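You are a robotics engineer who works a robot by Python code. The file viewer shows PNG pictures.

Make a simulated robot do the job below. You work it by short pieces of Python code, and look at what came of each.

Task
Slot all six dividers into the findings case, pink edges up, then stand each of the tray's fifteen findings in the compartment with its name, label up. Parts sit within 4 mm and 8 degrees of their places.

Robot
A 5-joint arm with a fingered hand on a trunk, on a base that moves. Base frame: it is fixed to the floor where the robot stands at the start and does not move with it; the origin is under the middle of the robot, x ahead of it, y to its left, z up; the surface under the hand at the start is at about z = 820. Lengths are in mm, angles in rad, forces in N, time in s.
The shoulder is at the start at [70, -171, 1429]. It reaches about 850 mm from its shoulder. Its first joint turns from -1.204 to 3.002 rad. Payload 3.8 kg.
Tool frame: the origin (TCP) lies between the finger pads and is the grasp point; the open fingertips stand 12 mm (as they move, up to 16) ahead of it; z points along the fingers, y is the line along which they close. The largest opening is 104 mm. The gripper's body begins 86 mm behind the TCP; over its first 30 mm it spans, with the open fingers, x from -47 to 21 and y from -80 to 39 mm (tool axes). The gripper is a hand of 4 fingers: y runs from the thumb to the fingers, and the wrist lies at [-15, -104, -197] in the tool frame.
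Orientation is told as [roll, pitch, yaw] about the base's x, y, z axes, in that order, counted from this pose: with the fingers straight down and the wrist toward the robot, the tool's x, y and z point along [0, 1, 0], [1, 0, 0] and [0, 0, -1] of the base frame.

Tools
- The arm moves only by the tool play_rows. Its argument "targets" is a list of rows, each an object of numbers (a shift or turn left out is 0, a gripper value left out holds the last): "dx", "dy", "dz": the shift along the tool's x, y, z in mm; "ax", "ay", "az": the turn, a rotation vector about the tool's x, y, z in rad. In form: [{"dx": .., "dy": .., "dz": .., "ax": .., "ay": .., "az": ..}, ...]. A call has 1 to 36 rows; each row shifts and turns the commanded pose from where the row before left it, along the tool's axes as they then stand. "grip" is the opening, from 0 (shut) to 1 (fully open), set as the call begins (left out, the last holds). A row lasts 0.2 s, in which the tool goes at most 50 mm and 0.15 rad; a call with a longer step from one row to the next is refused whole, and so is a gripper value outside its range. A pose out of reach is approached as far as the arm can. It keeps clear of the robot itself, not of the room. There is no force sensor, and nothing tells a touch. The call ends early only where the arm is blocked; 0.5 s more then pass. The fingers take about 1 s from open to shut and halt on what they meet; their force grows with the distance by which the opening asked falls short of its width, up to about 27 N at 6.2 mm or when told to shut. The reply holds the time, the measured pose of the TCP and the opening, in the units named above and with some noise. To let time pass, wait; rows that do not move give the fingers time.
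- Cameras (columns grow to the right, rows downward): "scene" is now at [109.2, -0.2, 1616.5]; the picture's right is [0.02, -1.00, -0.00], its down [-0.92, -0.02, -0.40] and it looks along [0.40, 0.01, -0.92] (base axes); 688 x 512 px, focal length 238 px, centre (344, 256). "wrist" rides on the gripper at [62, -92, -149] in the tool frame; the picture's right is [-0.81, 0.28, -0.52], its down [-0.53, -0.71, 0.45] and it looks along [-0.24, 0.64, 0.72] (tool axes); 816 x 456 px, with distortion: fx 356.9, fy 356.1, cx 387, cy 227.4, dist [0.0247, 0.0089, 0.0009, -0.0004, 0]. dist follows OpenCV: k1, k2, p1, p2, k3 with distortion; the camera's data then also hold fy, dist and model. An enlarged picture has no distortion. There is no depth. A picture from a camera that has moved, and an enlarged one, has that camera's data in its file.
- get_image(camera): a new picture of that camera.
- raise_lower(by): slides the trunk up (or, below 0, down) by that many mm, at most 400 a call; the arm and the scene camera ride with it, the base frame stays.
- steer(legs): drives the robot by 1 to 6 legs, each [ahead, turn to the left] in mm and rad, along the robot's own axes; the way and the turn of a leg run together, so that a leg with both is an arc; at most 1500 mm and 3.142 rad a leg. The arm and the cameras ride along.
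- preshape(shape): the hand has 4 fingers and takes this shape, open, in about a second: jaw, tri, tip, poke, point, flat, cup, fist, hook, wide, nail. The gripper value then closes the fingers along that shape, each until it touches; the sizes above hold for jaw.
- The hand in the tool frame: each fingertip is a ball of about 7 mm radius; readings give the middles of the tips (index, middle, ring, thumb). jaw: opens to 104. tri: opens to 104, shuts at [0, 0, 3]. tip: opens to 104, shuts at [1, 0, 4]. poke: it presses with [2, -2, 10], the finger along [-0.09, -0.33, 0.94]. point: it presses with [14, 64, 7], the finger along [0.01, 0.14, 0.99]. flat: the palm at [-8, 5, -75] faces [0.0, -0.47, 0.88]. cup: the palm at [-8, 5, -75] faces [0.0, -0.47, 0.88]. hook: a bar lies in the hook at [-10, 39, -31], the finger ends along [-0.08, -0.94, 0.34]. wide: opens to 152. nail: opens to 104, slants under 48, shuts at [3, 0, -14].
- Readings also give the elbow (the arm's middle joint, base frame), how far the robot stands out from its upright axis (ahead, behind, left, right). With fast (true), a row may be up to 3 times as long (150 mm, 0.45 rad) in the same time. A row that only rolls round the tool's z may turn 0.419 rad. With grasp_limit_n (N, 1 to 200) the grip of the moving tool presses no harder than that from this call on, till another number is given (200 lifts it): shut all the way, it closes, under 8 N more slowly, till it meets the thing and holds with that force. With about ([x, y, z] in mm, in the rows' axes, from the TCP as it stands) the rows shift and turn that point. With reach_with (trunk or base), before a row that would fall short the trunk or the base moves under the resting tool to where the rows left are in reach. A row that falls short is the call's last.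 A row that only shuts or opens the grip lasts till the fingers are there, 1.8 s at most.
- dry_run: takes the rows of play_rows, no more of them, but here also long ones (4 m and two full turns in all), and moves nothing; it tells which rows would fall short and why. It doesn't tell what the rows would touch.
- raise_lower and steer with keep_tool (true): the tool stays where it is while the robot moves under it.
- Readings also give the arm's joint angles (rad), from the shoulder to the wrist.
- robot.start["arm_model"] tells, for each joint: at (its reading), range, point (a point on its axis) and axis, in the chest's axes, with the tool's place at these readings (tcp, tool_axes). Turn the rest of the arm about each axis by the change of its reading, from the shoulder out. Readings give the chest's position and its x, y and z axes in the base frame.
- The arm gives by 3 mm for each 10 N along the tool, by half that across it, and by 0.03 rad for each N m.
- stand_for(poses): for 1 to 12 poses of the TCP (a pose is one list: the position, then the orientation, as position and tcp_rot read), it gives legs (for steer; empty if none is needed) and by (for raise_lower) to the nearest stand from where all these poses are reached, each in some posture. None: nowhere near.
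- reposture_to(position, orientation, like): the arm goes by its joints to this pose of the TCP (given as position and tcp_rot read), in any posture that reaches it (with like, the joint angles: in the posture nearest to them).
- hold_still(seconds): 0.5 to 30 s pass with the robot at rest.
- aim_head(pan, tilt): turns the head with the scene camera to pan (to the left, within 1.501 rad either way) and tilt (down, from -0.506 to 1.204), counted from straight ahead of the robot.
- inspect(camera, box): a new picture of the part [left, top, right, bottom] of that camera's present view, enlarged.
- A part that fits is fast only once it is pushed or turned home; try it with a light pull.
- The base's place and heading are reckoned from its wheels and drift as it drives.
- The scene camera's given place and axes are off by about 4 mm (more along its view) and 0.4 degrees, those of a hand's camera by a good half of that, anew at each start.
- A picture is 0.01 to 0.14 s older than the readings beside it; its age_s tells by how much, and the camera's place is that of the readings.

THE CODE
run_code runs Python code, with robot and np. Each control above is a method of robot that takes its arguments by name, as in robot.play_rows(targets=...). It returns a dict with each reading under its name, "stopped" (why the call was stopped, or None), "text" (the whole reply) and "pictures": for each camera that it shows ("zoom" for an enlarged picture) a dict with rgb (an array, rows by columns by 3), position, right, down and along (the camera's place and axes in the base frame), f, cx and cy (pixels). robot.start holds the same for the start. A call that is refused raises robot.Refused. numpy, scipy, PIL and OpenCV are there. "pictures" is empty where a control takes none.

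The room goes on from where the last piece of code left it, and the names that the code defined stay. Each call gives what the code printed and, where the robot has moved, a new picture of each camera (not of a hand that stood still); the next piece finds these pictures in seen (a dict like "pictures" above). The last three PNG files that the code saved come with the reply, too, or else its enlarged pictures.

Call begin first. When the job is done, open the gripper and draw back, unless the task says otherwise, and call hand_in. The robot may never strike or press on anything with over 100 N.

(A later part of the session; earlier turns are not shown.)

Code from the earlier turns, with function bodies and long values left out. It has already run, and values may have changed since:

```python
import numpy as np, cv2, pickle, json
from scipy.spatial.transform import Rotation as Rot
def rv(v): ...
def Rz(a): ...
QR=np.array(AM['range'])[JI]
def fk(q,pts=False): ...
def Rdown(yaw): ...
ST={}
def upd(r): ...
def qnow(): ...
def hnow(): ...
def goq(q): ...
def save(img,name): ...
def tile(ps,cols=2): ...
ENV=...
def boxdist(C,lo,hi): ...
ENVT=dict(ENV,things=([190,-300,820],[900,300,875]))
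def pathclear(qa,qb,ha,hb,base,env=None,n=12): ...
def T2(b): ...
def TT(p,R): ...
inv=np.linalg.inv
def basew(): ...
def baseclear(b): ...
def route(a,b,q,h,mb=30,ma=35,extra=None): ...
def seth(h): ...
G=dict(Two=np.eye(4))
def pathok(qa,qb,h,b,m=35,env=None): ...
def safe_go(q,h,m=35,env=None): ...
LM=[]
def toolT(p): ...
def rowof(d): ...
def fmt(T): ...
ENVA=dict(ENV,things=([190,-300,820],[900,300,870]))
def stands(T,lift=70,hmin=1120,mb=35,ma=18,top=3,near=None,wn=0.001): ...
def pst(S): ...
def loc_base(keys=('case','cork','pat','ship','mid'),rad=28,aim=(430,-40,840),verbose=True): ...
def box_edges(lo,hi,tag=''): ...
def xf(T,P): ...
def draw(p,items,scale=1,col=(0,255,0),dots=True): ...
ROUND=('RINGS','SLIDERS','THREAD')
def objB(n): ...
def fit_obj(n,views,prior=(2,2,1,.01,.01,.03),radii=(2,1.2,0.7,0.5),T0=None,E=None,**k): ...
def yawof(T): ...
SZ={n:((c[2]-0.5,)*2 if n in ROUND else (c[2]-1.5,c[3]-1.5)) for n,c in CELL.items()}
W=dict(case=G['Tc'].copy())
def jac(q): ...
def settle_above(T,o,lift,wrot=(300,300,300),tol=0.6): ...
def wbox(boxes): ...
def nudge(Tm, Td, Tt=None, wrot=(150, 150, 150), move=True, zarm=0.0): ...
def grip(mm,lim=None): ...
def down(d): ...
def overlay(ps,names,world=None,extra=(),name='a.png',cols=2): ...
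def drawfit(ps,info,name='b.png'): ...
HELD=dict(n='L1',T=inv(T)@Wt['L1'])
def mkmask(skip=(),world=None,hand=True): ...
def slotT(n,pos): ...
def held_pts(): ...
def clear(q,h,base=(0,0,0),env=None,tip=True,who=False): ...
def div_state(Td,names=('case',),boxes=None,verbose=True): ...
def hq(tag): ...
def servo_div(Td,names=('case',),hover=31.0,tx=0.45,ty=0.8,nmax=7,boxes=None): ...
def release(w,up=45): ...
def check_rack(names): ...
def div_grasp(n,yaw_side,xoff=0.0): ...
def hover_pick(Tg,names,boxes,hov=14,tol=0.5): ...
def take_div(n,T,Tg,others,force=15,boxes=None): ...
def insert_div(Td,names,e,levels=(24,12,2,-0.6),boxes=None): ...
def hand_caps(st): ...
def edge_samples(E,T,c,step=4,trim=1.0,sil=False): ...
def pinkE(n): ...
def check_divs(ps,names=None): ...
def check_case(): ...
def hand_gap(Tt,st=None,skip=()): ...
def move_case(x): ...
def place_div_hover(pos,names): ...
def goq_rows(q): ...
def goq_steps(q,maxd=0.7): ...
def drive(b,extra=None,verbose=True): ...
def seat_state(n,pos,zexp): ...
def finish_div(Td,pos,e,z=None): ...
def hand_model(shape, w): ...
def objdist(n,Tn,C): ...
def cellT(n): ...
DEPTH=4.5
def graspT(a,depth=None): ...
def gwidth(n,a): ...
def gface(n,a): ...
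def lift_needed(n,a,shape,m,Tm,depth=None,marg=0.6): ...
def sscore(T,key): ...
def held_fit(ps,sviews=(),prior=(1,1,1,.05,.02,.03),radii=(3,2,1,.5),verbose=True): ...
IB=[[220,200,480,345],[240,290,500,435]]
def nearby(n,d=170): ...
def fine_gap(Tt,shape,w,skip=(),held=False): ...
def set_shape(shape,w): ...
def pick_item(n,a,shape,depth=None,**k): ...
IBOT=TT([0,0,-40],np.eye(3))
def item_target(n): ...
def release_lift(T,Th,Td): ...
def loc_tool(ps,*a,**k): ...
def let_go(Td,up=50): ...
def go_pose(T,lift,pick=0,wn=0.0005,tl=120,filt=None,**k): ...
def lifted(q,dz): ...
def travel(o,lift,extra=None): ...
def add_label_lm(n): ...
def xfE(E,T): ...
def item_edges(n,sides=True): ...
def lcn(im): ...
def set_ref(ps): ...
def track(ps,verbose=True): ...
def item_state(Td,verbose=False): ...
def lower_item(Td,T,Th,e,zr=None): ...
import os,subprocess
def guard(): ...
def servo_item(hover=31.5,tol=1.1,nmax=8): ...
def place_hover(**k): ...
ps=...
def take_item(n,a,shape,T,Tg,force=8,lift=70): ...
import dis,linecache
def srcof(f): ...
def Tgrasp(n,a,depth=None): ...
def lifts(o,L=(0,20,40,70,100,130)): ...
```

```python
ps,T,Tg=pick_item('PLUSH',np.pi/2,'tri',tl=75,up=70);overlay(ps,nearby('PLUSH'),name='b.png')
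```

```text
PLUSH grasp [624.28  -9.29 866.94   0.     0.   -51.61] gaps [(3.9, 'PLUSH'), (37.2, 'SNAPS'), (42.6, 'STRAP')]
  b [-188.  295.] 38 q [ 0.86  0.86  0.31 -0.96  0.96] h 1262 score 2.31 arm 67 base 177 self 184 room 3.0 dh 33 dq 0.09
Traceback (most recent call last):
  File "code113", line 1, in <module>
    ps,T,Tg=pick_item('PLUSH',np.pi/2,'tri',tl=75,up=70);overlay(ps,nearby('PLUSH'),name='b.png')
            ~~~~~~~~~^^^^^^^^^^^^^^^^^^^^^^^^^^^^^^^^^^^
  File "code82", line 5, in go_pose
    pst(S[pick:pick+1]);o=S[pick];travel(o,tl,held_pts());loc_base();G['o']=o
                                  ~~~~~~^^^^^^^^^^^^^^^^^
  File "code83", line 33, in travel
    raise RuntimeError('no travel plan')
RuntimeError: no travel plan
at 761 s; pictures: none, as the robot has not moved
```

```python
src='''
if 'travel_old' not in globals(): travel_old=travel
def back(b,d): return np.array([b[0]-d*np.cos(b[2]),b[1]-d*np.sin(b[2]),b[2]])
def vclear(q,ha,hb,b): return min(clear(q,h,b,ENVT) for h in np.linspace(ha,hb,5))
def travel(o,lift,extra=None):
    try: return travel_old(o,lift,extra)
    except RuntimeError as e:
        if 'no travel plan' not in str(e): raise
    b0=basew();q0=qnow();h0=hnow();hq=min(1486,o['h']+lift);c0=clear(q0,h0,b0,ENVT);b1=np.array(o['b'])
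    rt=lambda a,b,q,h:(a is b) or route(a,b,q,h,extra=extra) is not None
    for bm in [b0,b1,back(b0,200),back(b1,200),back(b0,330),back(b1,330)]+[np.array(x,float) for x in ([-450,150,0.6],[-550,100,0.3],[-650,0,0.8],[-700,100,0])]:
        if baseclear(bm)<25: continue
        h1=next((h for h in (h0,min(1486,h0+40),min(1486,h0+90),1486) if vclear(q0,h0,h,b0)>=min(c0-1,20) and rt(b0,bm,q0,h)),None)
        if h1 is None or not rt(bm,b1,o['q'],hq): continue
        for la,lb in ((0,0),(70,0),(0,70),(70,70),(150,150)):
            qa,qb=lifted(q0,la),lifted(o['q'],lb)
            for h2 in sorted({max(h1,hq),min(1486,max(h1,hq)+60),1486}):
                if vclear(q0,h1,h2,bm)<min(c0-1,20) or vclear(o['q'],h2,hq,bm)<20: continue
                if la and pathclear(q0,qa,h2,h2,bm)<20: continue
                if lb and pathclear(qb,o['q'],h2,h2,bm)<20: continue
                if not pathok(qa,qb,h2,bm,35): continue
                print('plan via',bm,h1,h2,la,lb)
                if bm is not b0: seth(h1);drive(bm,extra)
                seth(h2)
                if la: goq_steps(qa)
                goq_steps(qb)
                if lb: goq_steps(o['q'])
                seth(hq)
                if bm is not b1: drive(b1,extra)
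                return
    raise RuntimeError('no travel plan')
'''
open('/workdir/lib18.py','a').write(src);exec(src)
ps,T,Tg=pick_item('PLUSH',np.pi/2,'tri',tl=75,up=70);overlay(ps,nearby('PLUSH'),name='b.png')
```

```text
PLUSH grasp [624.28  -9.29 866.94   0.     0.   -51.61] gaps [(3.9, 'PLUSH'), (37.2, 'SNAPS'), (42.6, 'STRAP')]
  b [-188.  295.] 38 q [ 0.86  0.86  0.31 -0.96  0.96] h 1262 score 2.31 arm 67 base 177 self 184 room 3.0 dh 33 dq 0.09
plan via [-396.368  293.189    0.659] 1445.4 1445.4 0 0
legs [[0.0, -0.654], [210.108, 0.0], [0.0, 0.662]]
base [-181.1    297.013    0.668] wanted [-187.671  294.751    0.668]
loc {'BOWS': 2, 'RINGS': 1, 'cork': 22, 'BAND': 1, 'ship': 3, 'CLASPS': 1, 'pat': 6, 'HOOKS': 1} rms 0.12 dn [-0.001  0.017  0.038  0.087  0.125 -0.147] base [-186.737  295.958    0.673]
ik q [ 0.864  0.86   0.282 -0.936  0.958] h 1265.7 ep [ 0. -0. -0.] er [-0. -0.  0.] clear (94.57514019193255, 'shelf', 11)
tool [623.57  -9.49 901.46   0.44  -0.21 -51.69] dn [0.964 0.329 0.576 2.493 1.715 8.456] 156 193 0.81
tool [622.74 -10.61 881.22   0.    -0.07 -51.12] dn [ 0.681  0.866  2.092  4.222 -1.28  -2.961] 165 170 0.92
nudge ep [  1.546   1.314 -14.28 ] ew [ 0.07  -0.004  0.488] dq [ 0.     0.002  0.023 -0.028  0.005] arm dz 6.0 left [-0.006 -0.013  0.009]
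tool [624.57 -10.37 879.79   0.03   0.22 -51.9 ] dn [ 0.462  2.568  4.214  0.944 -1.04  -5.956] 140 151 0.67
nudge ep [ -0.289   1.08  -12.849] ew [-0.223 -0.029 -0.292] dq [-0.01  -0.004  0.004  0.007  0.004] arm dz -3.4 left [-0.004  0.001  0.   ]
tool [625.66  -7.75 883.29   0.03  -0.12 -51.98] dn [ 0.974 -0.762 -1.112 -1.784 -1.511  3.888] 120 153 0.67
nudge ep [ -1.378  -1.543 -16.353] ew [ 0.116 -0.031 -0.369] dq [ 0.006 -0.001 -0.026  0.024 -0.008] arm dz -4.7 left [ 0.008  0.013 -0.009]
tool [623.81  -9.23 882.41   0.14   0.08 -51.49] dn [ 0.51  -0.604 -0.351 -2.393 -0.283  2.495] 127 148 0.94
at 784 s; pictures: scene, wrist, b.png
```

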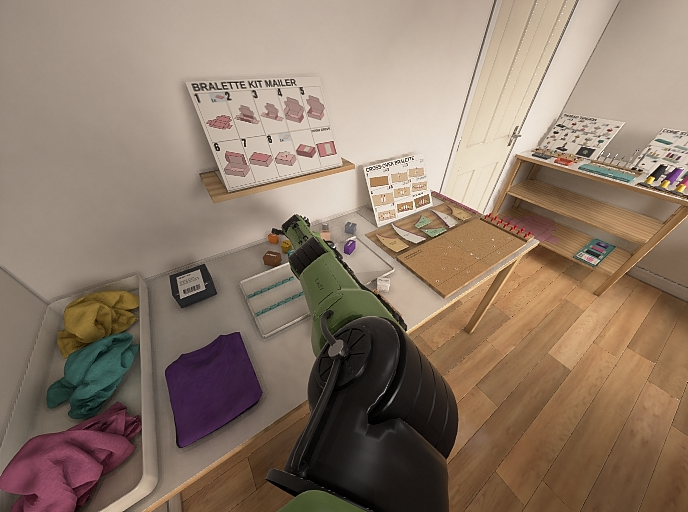

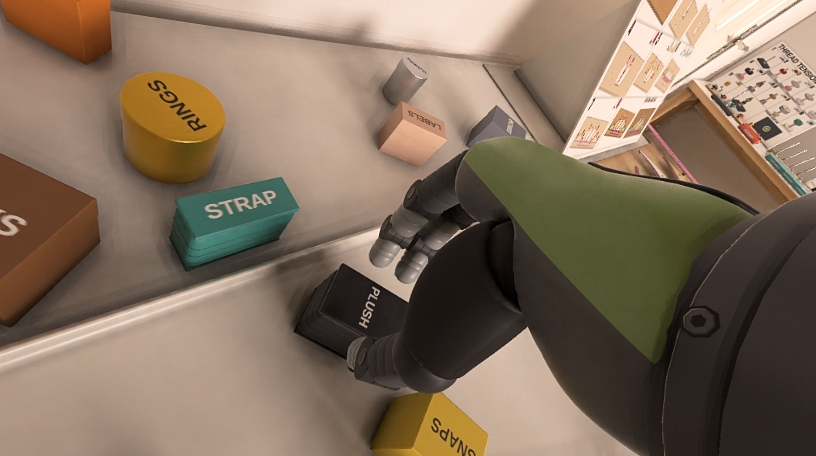

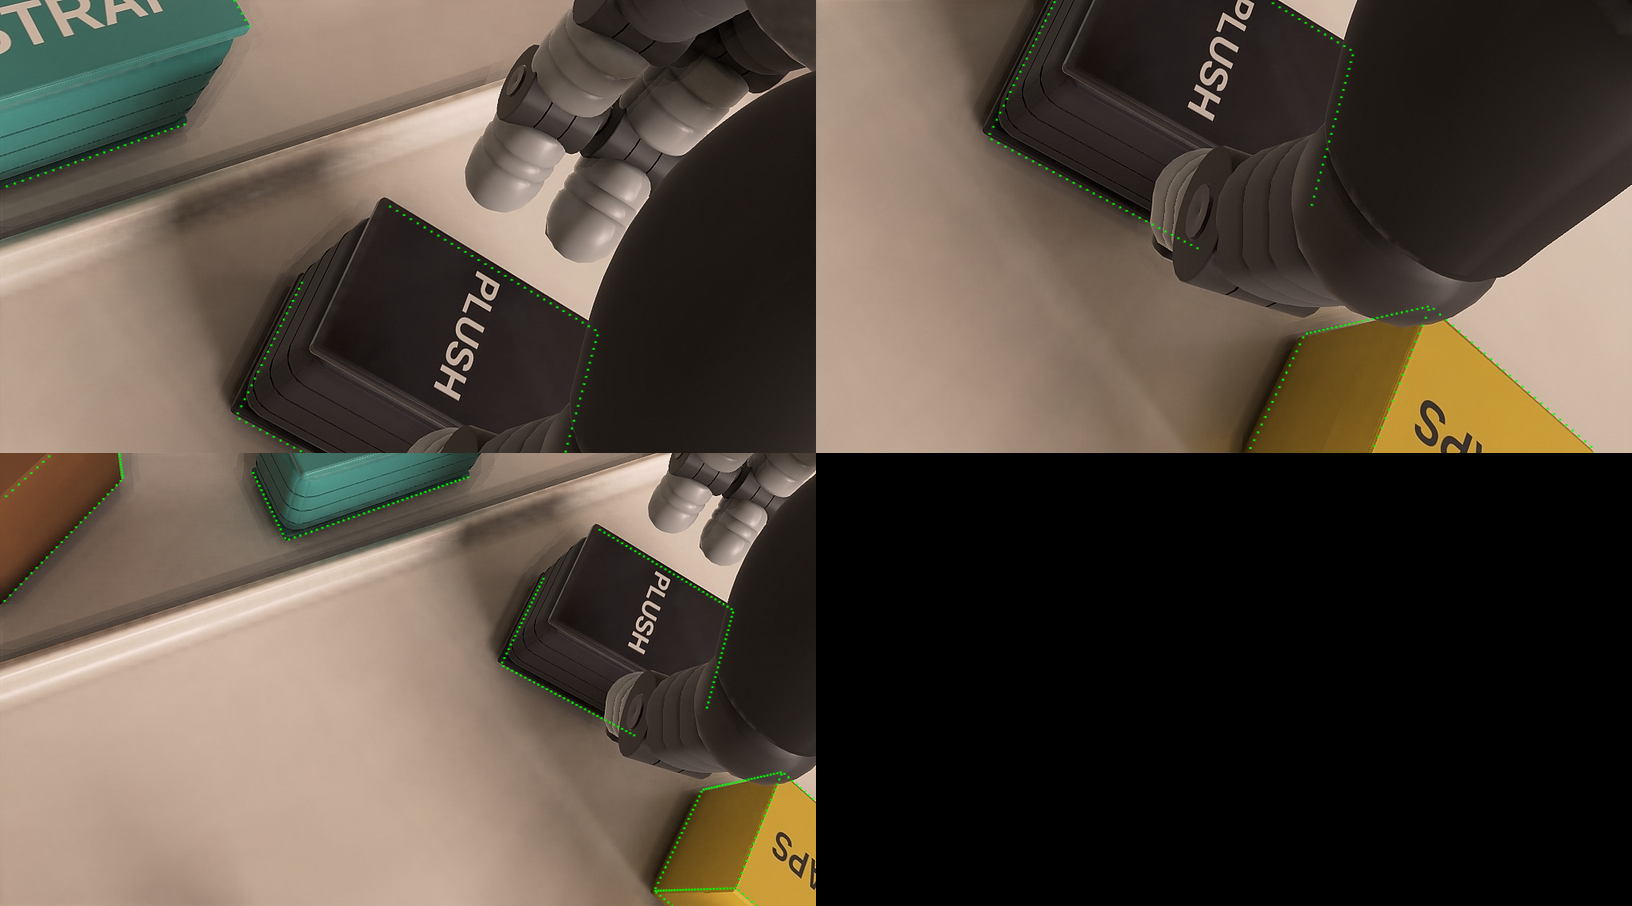

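```python
src='''
def fit_item(n,ps,radii=(3.5,2.5,1.5,.8,.5)):
    for p in ps:p['dn']=np.zeros(6)
    G['lastdn']=np.zeros(6);T=toolT(ps[0])
    Tn,x,info=fit_obj(n,ps,(3,3,.5,1e-4,1e-4,1e-5 if n in ROUND else .03),radii=radii,step=2)
    print('item',n,x[:3],round(np.degrees(x[5]),2),info['n'],info['tot'],round(info['rms'],2),'tool',fmt(T))
    z=W[n][2,3];W[n]=TT([Tn[0,3],Tn[1,3],z],Rz(yawof(Tn)));T=T.copy();T[2,3]-=Tn[2,3]-z
    return T
def Tgrasp(n,a,depth=None):
    Tg=W[n]@graspT(a,depth);return TT(Tg[:3,3],Rdown(yawof(W[n])+a))
PB=[[230,210,490,355],[240,290,500,435]]
def hover_item(n,a,depth=None,hov=15,tol=0.8):
    for i in range(5):
        ps=wbox(PB);T=fit_item(n,ps);Tg=Tgrasp(n,a,depth);D=inv(Tg)@T;er=np.degrees(Rot.from_matrix(D[:3,:3]).as_rotvec());dz=T[2,3]-Tg[2,3]
        good=abs(D[1,3])<tol and abs(D[0,3])<1.5*tol and np.abs(er).max()<1.0
        if good and dz<hov+2: break
        if not good: nudge(T,Tg)
        if dz>hov+1: down(dz-hov)
    else: print('hover not converged')
    overlay(ps,[n],name='b.png');return ps,T,Tg
def pick_item(n,a,shape,depth=None,**k):
    Tg=Tgrasp(n,a,depth);w=gwidth(n,a)+9
    print(n,'grasp',fmt(Tg),'gaps',fine_gap(Tg,shape,w))
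    o=go_pose(Tg,35,**k);set_shape(shape,w);settle_above(Tg,o,35)
    return hover_item(n,a,depth)
def take_item(n,a,shape,T,Tg,force=8,lift=70):
    down(T[2,3]-Tg[2,3]);ps=wbox(IB);T=fit_item(n,ps,(2,1.2,.8,.5));H=inv(T)@W.pop(n);print('item in tool',H[:3,3])
    HELD.update(n=n,T=H,z0=H[2,3],a=a,shape=shape);set_ref(ps[:2]);G['ps0']=ps
    for l in LM:
        if l['grp']==n:l['off']=True
    grip(0,force);upd(robot.hold_still(seconds=0.5));print('opening',ST['opening'],'width',round(gwidth(n,a),1),ST['fingertips'])
    def tr():
        ps=wbox(IB)
        for k in range(3): HELD['Tref']=HELD['T'].copy();Th=track(ps,verbose=False)
        d=inv(H)@HELD['T'];print('tracked',d[:3,3],np.degrees(Rot.from_matrix(d[:3,:3]).as_rotvec()),G['hinfo']);return ps,Th
    tr();down(-min(lift,12));ps,Th=tr()
    if lift>12: down(-(lift-12));ps,Th=tr()
    H1=HELD['T'].copy();Te=held_fit(ps);G['He']=HELD['T'].copy();HELD['T']=H1;print('edge fit bottom minus tracked',(inv(Th@IBOT)@Te@IBOT)[:3,3])
    set_ref(ps);print('opening',ST['opening'])
    save(tile([draw(ps[0],[(item_edges(n),Th)]),draw(ps[0],[(item_edges(n),Te)]),draw(ps[1],[(item_edges(n),Th)]),draw(ps[1],[(item_edges(n),Te)])]),'a.png')
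    return ps,Th
'''
open('/workdir/lib18.py','a').write(src);exec(src)
ps,T,Tg=hover_item('PLUSH',np.pi/2)
```

```text
item PLUSH [-1.602  0.192  0.738] 0.57 78 88 1.01 tool [623.92  -9.21 881.82   0.07  -0.01 -51.32]
nudge ep [  1.734   0.764 -14.143] ew [ 0.01  -0.07  -0.277] dq [ 0.006  0.002  0.006 -0.009 -0.01 ] arm dz 4.2 left [ 0.001 -0.004  0.001]
item PLUSH [0.337 1.124 0.402] -0.43 70 89 0.18 tool [625.98  -9.38 881.36  -0.09   0.01 -51.37]
at 785 s; pictures: scene, wrist, b.png
```

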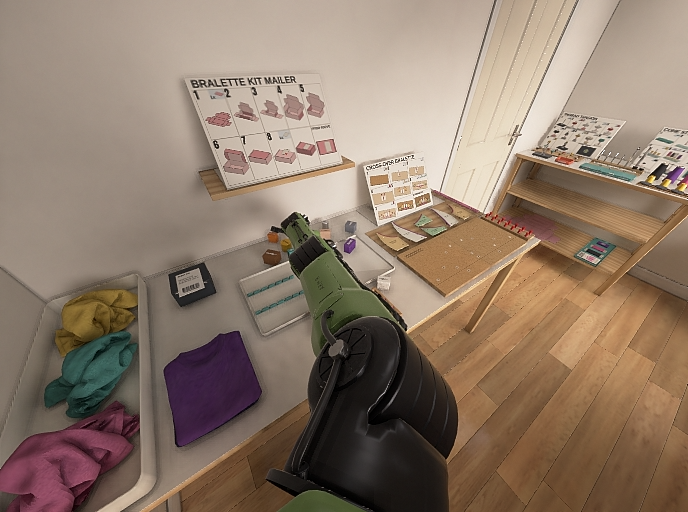

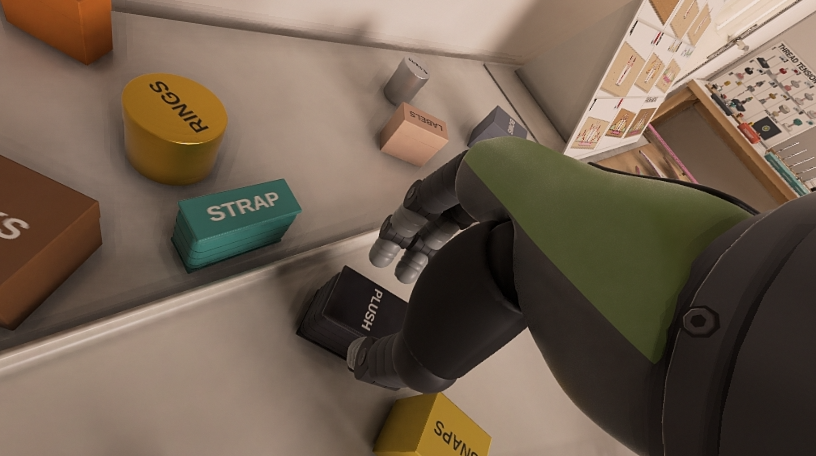

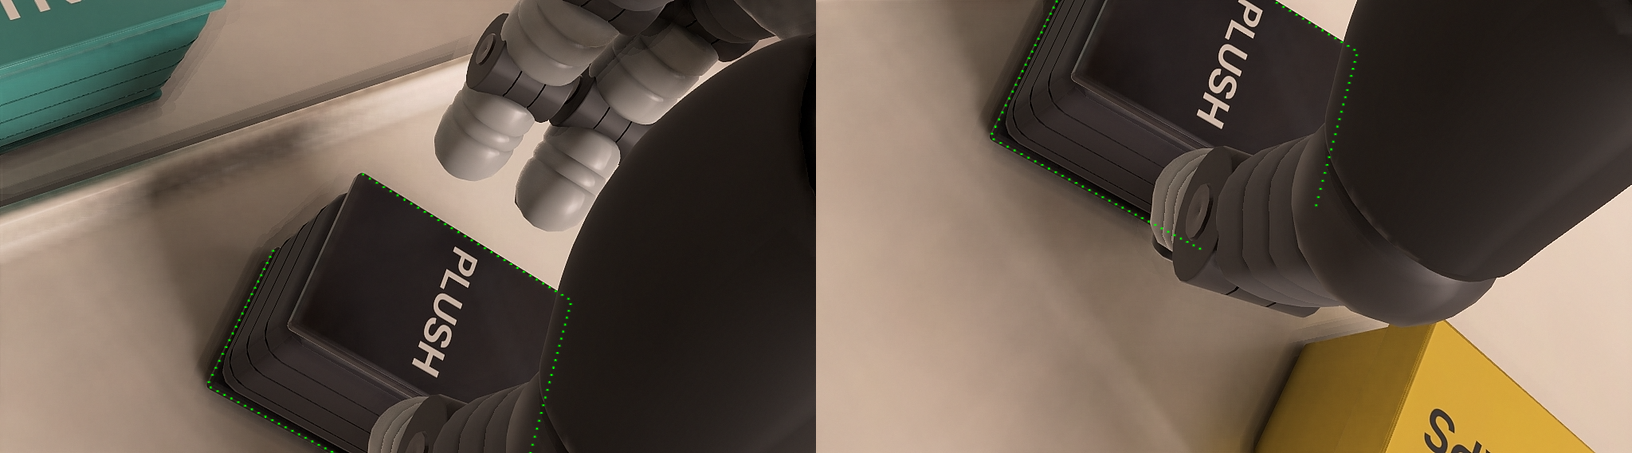

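```python
ps,Th=take_item('PLUSH',np.pi/2,'tri',T,Tg)
```

```text
item PLUSH [ 0.784 -2.065  0.261] 0.02 48 67 0.13 tool [624.11  -8.99 867.88  -0.04   0.09 -51.33]
item in tool [ 0.434 -0.393 -0.312]
ref points [450, 363]
opening 28.1 width 31.0 [[8.8, 20.2, 4.1], [-9.0, 20.2, 3.7], [-25.7, -6.6, -61.8], [0.6, -20.9, 3.3]]
tracked [-0.015 -0.234  0.752] [-0.56   0.005 -0.114] {'n': 566, 'tot': 667}
tracked [-0.018 -0.234  0.758] [-0.539  0.02  -0.118] {'n': 571, 'tot': 680}
tracked [-0.055 -0.288  0.864] [-0.556 -0.051 -0.144] {'n': 573, 'tot': 659}
Traceback (most recent call last):
  File "code116", line 1, in <module>
    ps,Th=take_item('PLUSH',np.pi/2,'tri',T,Tg)
          ~~~~~~~~~^^^^^^^^^^^^^^^^^^^^^^^^^^^^
KeyError: 'x0'
at 790 s; pictures: scene, wrist, 1699_zoom.png, 1701_zoom.png, 1702_zoom.png
```

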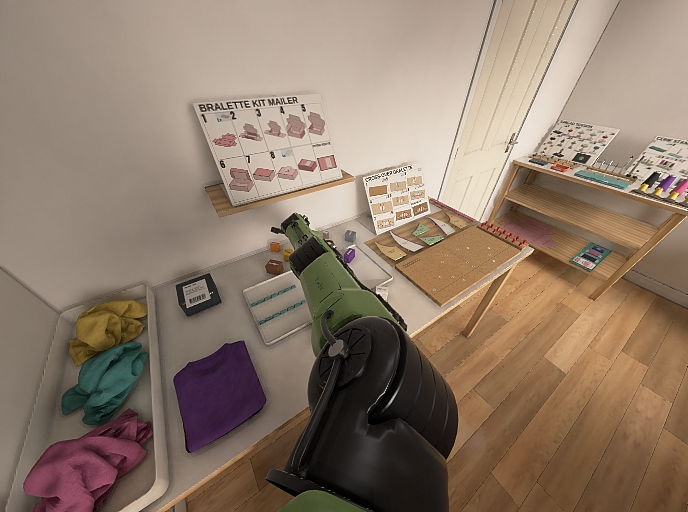

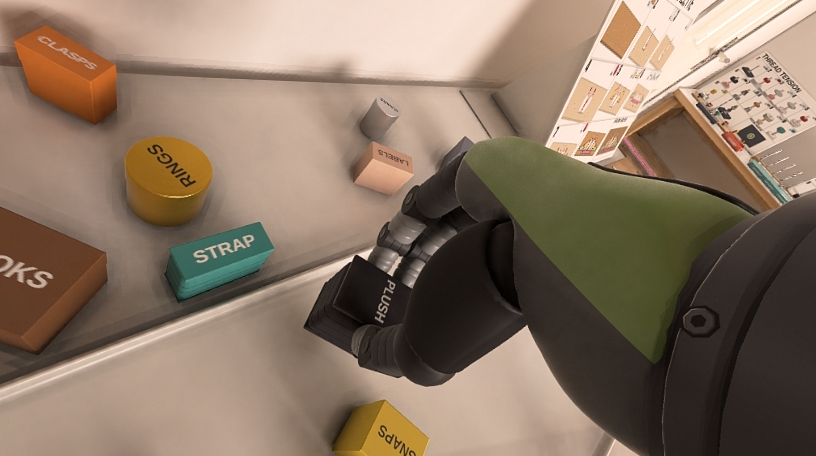

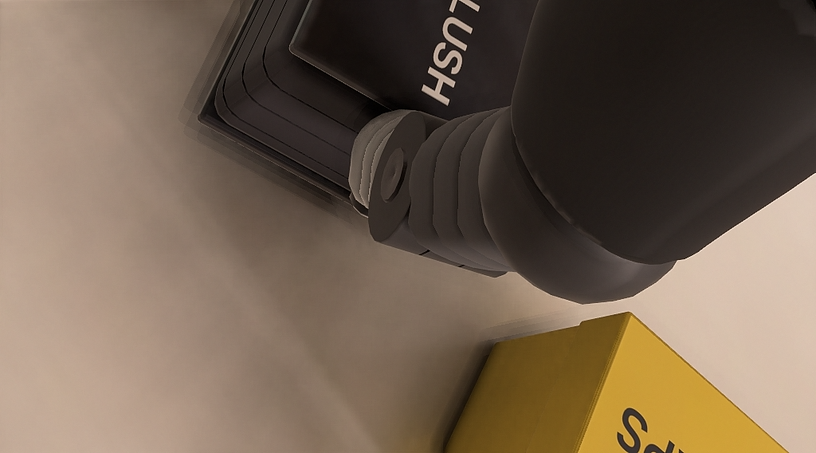

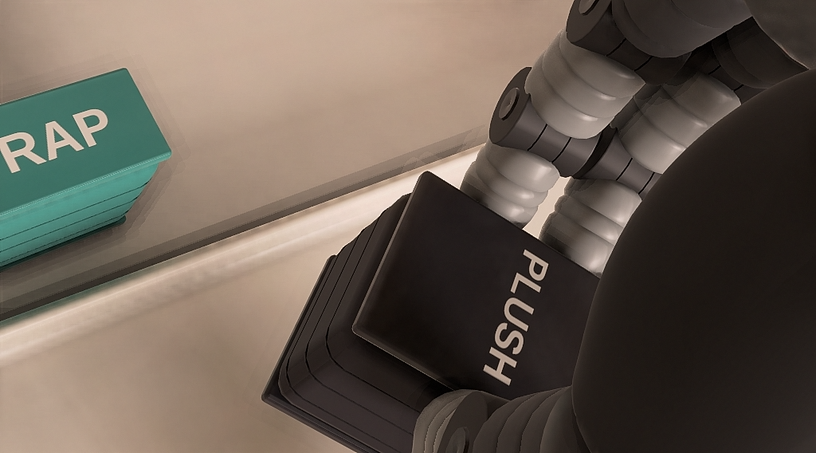

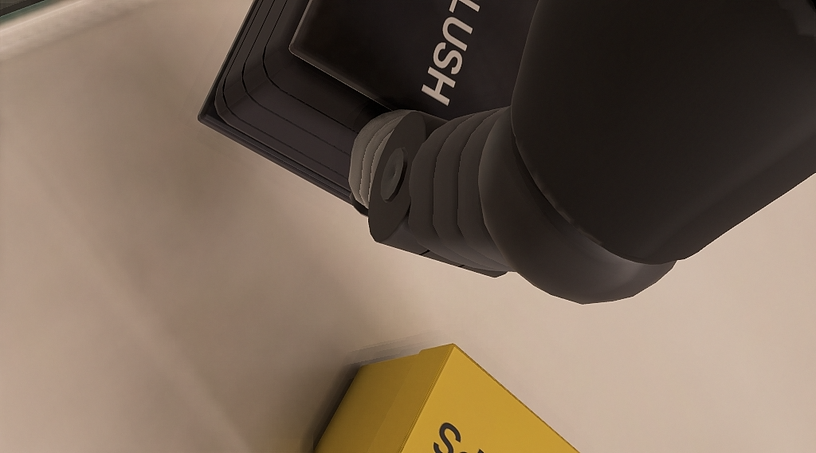

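```python
print(srcof(held_fit));print(srcof(item_edges))
HELD['x0']=HELD['T'][0,3];n='PLUSH'
ps=wbox(IB);Th=track(ps);H1=HELD['T'].copy();Te=held_fit(ps);HELD['T']=H1
def boxE(n):
    dx,dy=SZ[n];return [(a,b,None,t) for a,b,N,t in box_edges([-dx/2,-dy/2,-40],[dx/2,dy/2,0]) if a[2]==b[2]]
z=wbox([[285,240,455,365]])
save(tile([draw(z[0],[(boxE(n),Th)]),draw(z[0],[(boxE(n),Te)])]),'a.png')
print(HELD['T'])
```

```text
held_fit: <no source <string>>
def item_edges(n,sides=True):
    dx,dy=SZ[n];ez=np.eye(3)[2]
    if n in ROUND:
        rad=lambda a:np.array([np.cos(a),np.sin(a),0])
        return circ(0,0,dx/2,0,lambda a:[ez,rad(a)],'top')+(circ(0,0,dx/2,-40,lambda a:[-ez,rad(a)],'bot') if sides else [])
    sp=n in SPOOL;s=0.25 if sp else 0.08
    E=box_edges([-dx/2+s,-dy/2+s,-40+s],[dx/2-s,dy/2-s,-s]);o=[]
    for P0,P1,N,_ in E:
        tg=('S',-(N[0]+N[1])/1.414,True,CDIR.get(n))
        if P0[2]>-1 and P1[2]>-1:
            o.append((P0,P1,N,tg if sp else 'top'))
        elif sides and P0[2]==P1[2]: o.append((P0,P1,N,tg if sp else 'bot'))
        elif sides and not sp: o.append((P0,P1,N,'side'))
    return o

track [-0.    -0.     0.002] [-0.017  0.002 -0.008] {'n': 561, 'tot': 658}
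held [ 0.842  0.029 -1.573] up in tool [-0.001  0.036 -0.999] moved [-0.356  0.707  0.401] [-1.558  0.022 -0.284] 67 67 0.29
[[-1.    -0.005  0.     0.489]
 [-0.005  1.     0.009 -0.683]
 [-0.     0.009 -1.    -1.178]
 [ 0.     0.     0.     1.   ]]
at 790 s; pictures: a.png
```

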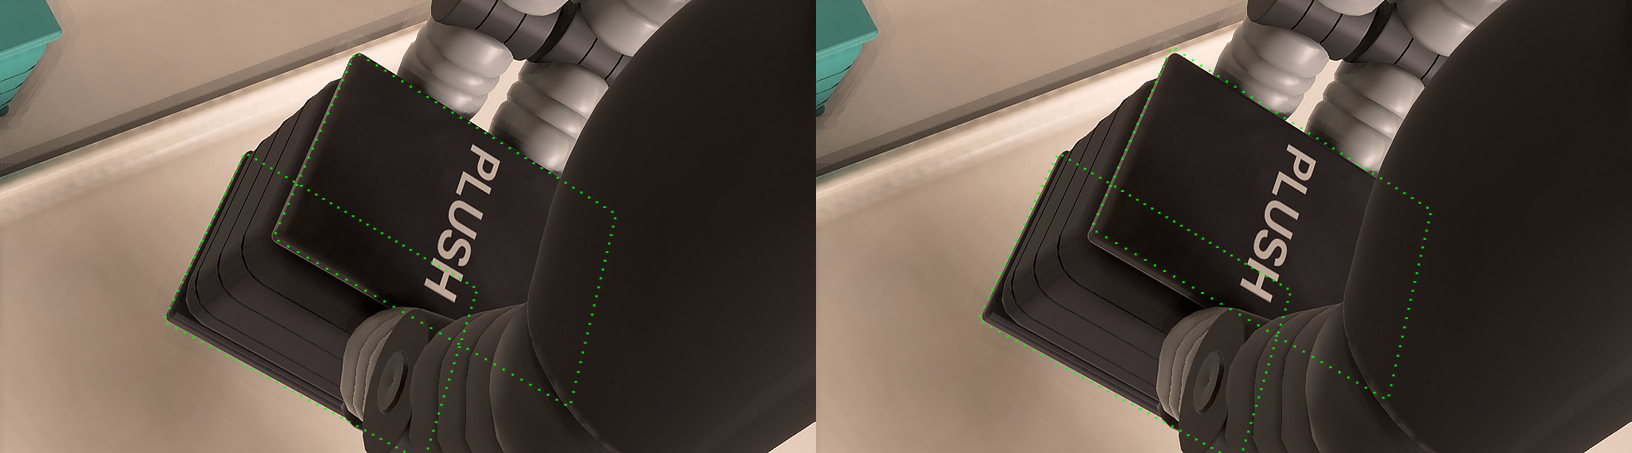

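```python
def midT(A,B,t=0.5):
    d=inv(A)@B;return A@TT(d[:3,3]*t,rv(Rot.from_matrix(d[:3,:3]).as_rotvec()*t))
HELD['T']=midT(H1,inv(toolT(ps[0]))@Te);set_ref(ps)
s=open('/workdir/lib18.py').read();i=s.rindex('def take_item');t=s[i:].replace("z0=H[2,3],","z0=H[2,3],x0=H[0,3],").replace("HELD['T']=H1;print","HELD['T']=midT(H1,G['He']);print")
open('/workdir/lib18.py','w').write(s[:i]+t);exec(t)
Td,ps,T,Th,e=place_hover()
overlay([ps[2],ps[3]],[],extra=[(boxE(n),Th)])
```

```text
ref points [420, 309]
  b [-237.   67.] 42 q [-1.05  1.7   1.51  0.53  0.97] h 1309 score 2.84 arm 140 base 332 self 165 room 6.3 dh 8 dq 0.04
Traceback (most recent call last):
  File "code118", line 6, in <module>
    Td,ps,T,Th,e=place_hover()
                 ~~~~~~~~~~~^^
  File "code82", line 5, in go_pose
    pst(S[pick:pick+1]);o=S[pick];travel(o,tl,held_pts());loc_base();G['o']=o
                                  ~~~~~~^^^^^^^^^^^^^^^^^
RuntimeError: no travel plan
at 790 s; pictures: none, as the robot has not moved
```

```python
src='''
ENVH={k:v for k,v in ENV.items() if k!='table'}
LOWB=dict(tray=([375,-330,800],[655,345,837]),rack=([420,90,800],[620,320,842]),table=([150,-1000,700],[930,840,823]))
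def toolat(q,h,b):
    p,R=fk(q);return T2(b)@TT(p+[0,0,h],R)
def lowgap(Tt,shape,w,held):
    C,r=hand_model(shape,w);C=xf(Tt,C)
    if held:
        dx,dy=SZ[HELD['n']];P=np.array([[x,y,-40] for x in np.linspace(-dx/2,dx/2,4) for y in np.linspace(-dy/2,dy/2,4)]);C=np.vstack([C,xf(Tt@HELD['T'],P)]);r=np.r_[r,np.zeros(len(P))]
    return min((round(float((boxdist(C,lo,hi)-r).min()),1),k) for k,(lo,hi) in LOWB.items())
def seggap(q,h,b,d0,d1,shape,w,held):
    g=[];s=[]
    for d in np.linspace(d0,d1,int(abs(d1-d0)/8)+2):
        bb=back(b,d);Tt=toolat(q,h,bb);g+=[fine_gap(Tt,shape,w,held=held)[0],lowgap(Tt,shape,w,held)];s.append(clear(q,h,bb,ENVH,who=True))
    return min(g),min(s)
def maxlift(q,h,b,m,top=130):
    l=0
    while l<top and h+l+2<=1486 and clear(q,h+l+2,b,ENVH)>=m: l+=2
    return l
def stages(q,h,b,shape,w,held,m=16,step=60,top=116):
    # h: trunk height with the item standing; returns [(lift, d0, d1)], from the item outward
    out=[];d=0
    while d<500:
        l=maxlift(q,h,back(b,d),m if d==0 else (m+6 if d<=60 else 30),top)
        if l>=top or h+l>1483: out.append((l,d,d));break
        out.append((l,d,d+step));d+=step
    for l,d0,d1 in out: print('  lift',l,'from',d0,'to',d1,seggap(q,h+l,b,d0,d1,shape,w,held),'base',round(baseclear(back(b,d1))))
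    return out
def straight(d):
    r=upd(robot.steer(legs=[[float(d),0.]]))
    if r.get('stopped'): raise RuntimeError('steer stopped: %s'%r['stopped'])
def retreat(zfloor,go=True,mg=5,**k):
    q=qnow();b=basew();Tt=toolat(q,hnow(),b);lift=(Tt@HELD['T']@IBOT)[2,3]-zfloor;h=hnow()-lift;w=gwidth(HELD['n'],HELD['a'])
    S=stages(q,h,b,HELD['shape'],w,True,**k)
    if min(seggap(q,h+l,b,d0,d1,HELD['shape'],w,True)[0][0] for l,d0,d1 in S)<mg: raise RuntimeError('retreat tight')
    if go:
        for l,d0,d1 in S:
            if abs(h+l-hnow())>1.5: seth(h+l)
            if d1>d0: straight(d0-d1)
def nudge(Tm,Td,Tt=None,wrot=(150,150,150),move=True,zarm=0.0):
    Tt=Tm if Tt is None else Tt;q=qnow();Jv,Jw,p,R=jac(q);Rb=Rz(basew()[2]);Jv=Rb@Jv;Jw=Rb@Jw
    r=Tm[:3,3]-Tt[:3,3];Jv=Jv+np.cross(Jw.T,r).T
    ep=Td[:3,3]-Tm[:3,3];ew=Rot.from_matrix(Td[:3,:3]@Tm[:3,:3].T).as_rotvec();Wr=np.diag(wrot)@Td[:3,:3].T
    A=np.vstack([Jv[:2]*3,Wr@Jw,np.eye(5)*6,Jv[2:]*max(zarm,0.01)]);y=np.r_[ep[:2]*3,Wr@ew,np.zeros(5),0]
    dq=np.linalg.lstsq(A,y,rcond=None)[0];dz=float(Jv[2]@dq);rem=np.degrees(Td[:3,:3].T@(ew-Jw@dq))
    print('nudge ep',ep,'ew',np.degrees(Td[:3,:3].T@ew),'dq',dq,'arm dz %.1f'%dz,'left',rem)
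    if move:
        room=clear(q,hnow(),basew(),ENVH);K=max(1,int(np.ceil(abs(dz)/np.clip((room-8)/2,3,40))))
        for k in range(K):
            qa,qb=q+dq*k/K,q+dq*(k+1)/K;d=fk(qb)[0][2]-fk(qa)[0][2] if K>1 else dz
            if d<-1.5: upd(robot.raise_lower(by=-d))
            n=max(1,int(np.ceil(np.abs(dq).max()/K/0.03)),int(np.ceil(np.linalg.norm(ep[:2])/K/4)));Ts=[TT(*fk(qa+(qb-qa)*i/n)) for i in range(n+1)]
            upd(robot.play_rows(targets=[rowof(inv(a)@b) for a,b in zip(Ts,Ts[1:])]))
            if d>1.5: upd(robot.raise_lower(by=-d))
    return dz
'''
print(srcof(nudge))
open('/workdir/lib19.py','w').write(src);exec(src)
retreat(828,go=False,m=35)
```

```text
nudge: <no source <string>>
  lift 106 from 0 to 60 ((66.2, 'SNAPS'), (35.827378193222145, 'shelf', 16)) base 214
  lift 116 from 60 to 60 ((76.2, 'SNAPS'), (76.15820156387801, 'shelf', 16)) base 214
at 790 s; pictures: none, as the robot has not moved
```

```python
retreat(828,m=35)
Td,ps,T,Th,e=place_hover()
overlay([ps[2],ps[3]],[],extra=[(boxE(n),Th)])
```

```text
lift 106 from 0 to 60 ((66.2, 'SNAPS'), (35.827378193222145, 'shelf', 16)) base 214
  lift 116 from 60 to 60 ((76.2, 'SNAPS'), (76.15820156387801, 'shelf', 16)) base 214
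  b [-295.  140.] 42 q [-1.05  1.7   1.16  0.88  0.97] h 1275 score 2.87 arm 140 base 339 self 165 room 8.0 dh 11 dq 0.04
legs [[0.0, 0.422], [-131.654, 0.0], [0.0, -0.359]]
base [-297.63   136.547    0.745] wanted [-294.876  139.531    0.735]
refused at [-0.409  1.418  0.871  0.275  0.963] -> rows
rows joint error [-0.008  0.008 -0.005  0.009  0.009]
loc {'RINGS': 1, 'cork': 1, 'SNAPS': 1, 'ship': 3, 'PICOT': 3, 'CLASPS': 1, 'LABELS': 1, 'STRAP': 1, 'HOOKS': 1} rms 0.17 dn [-0.001 -0.003 -0.008  0.083  0.144 -0.165] base [-295.764  141.154    0.743]
track [ 0.224  0.109 -0.179] [ 0.208  0.951 -0.006] {'n': 443, 'tot': 637}
ik q [-1.034  1.67   1.147  0.899  0.939] h 1275.5 ep [ 0.  0. -0.] er [0. 0. 0.] clear (189.00692180799086, 'cork', 11)
track [ 0.045 -0.287 -0.052] [0.015 0.331 0.414] {'n': 401, 'tot': 601}
ERR bottom [ 1.328 -0.544 59.592] max xy [1.411 0.666] rot [-0.027 -0.738  0.297] cam 2524
nudge ep [ -1.194   0.516 -59.595] ew [ 0.027  0.738 -0.297] dq [-0.002  0.004 -0.003  0.008  0.014] arm dz 1.2 left [0.004 0.027 0.001]
track [ 0.058 -0.268 -0.087] [-0.072  0.372  0.341] {'n': 409, 'tot': 592}
ERR bottom [-0.174  0.004 32.385] max xy [0.335 0.115] rot [ 0.051 -0.214  0.234] cam 2273
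at 811 s; pictures: scene, wrist, a.png
```

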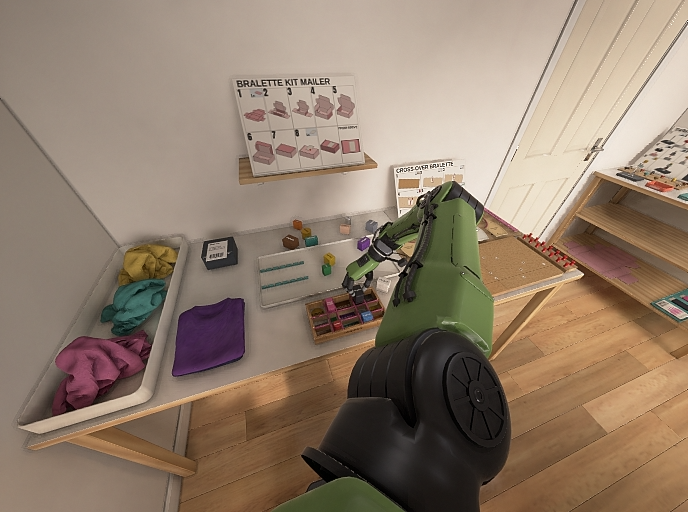

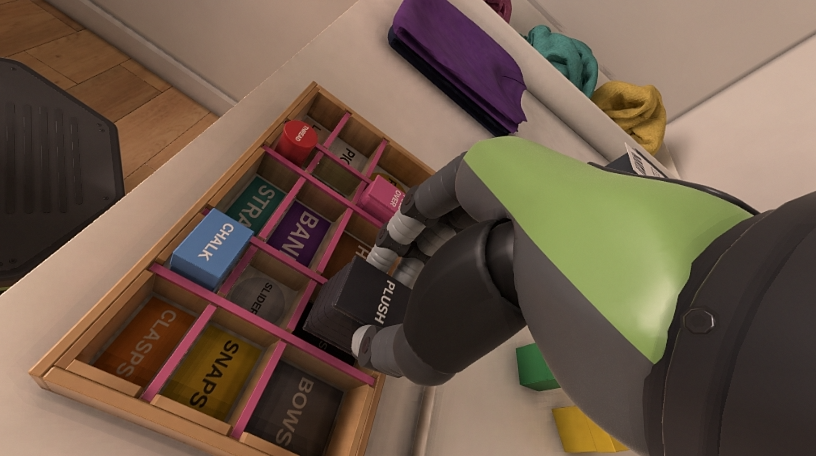

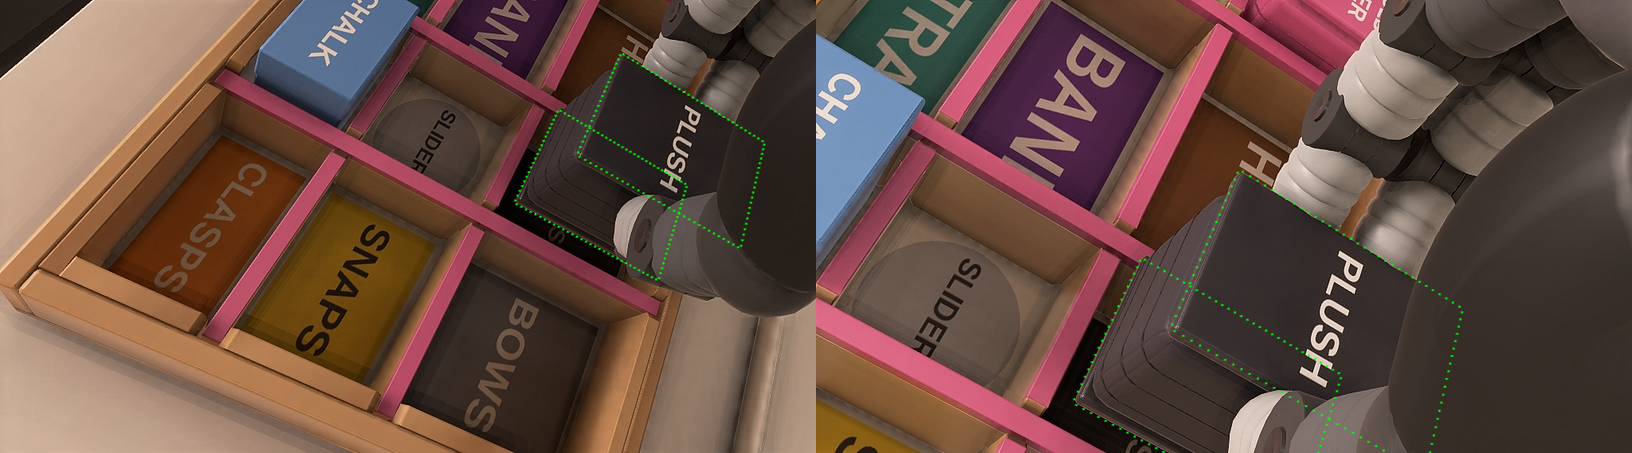

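```python
ok,ps=lower_item(Td,T,Th,e);print(ok)
if ok: ps=let_go(Td)
else: save(tile([ps[2],ps[3]]),'a.png')
```

```text
release height 0.0
track [ 0.086 -0.226 -0.154] [-0.039  0.388  0.412] {'n': 424, 'tot': 601}
ERR bottom [-0.062 -0.313 20.966] max xy [0.208 0.482] rot [ 0.102 -0.142  0.298] cam 2166
track [ 0.011 -0.022 -0.371] [-0.088 -0.204 -0.729] {'n': 258, 'tot': 450}
ERR bottom [ 0.437 -0.328  6.08 ] max xy [0.667 0.679] rot [ 0.022 -0.712 -0.833] cam 1952
True
PLUSH in its cell: off [0.384 1.192 0.21 ] [ 0.029 -0.011 -0.536] 104 104
at 818 s; pictures: scene, wrist, a.png
```

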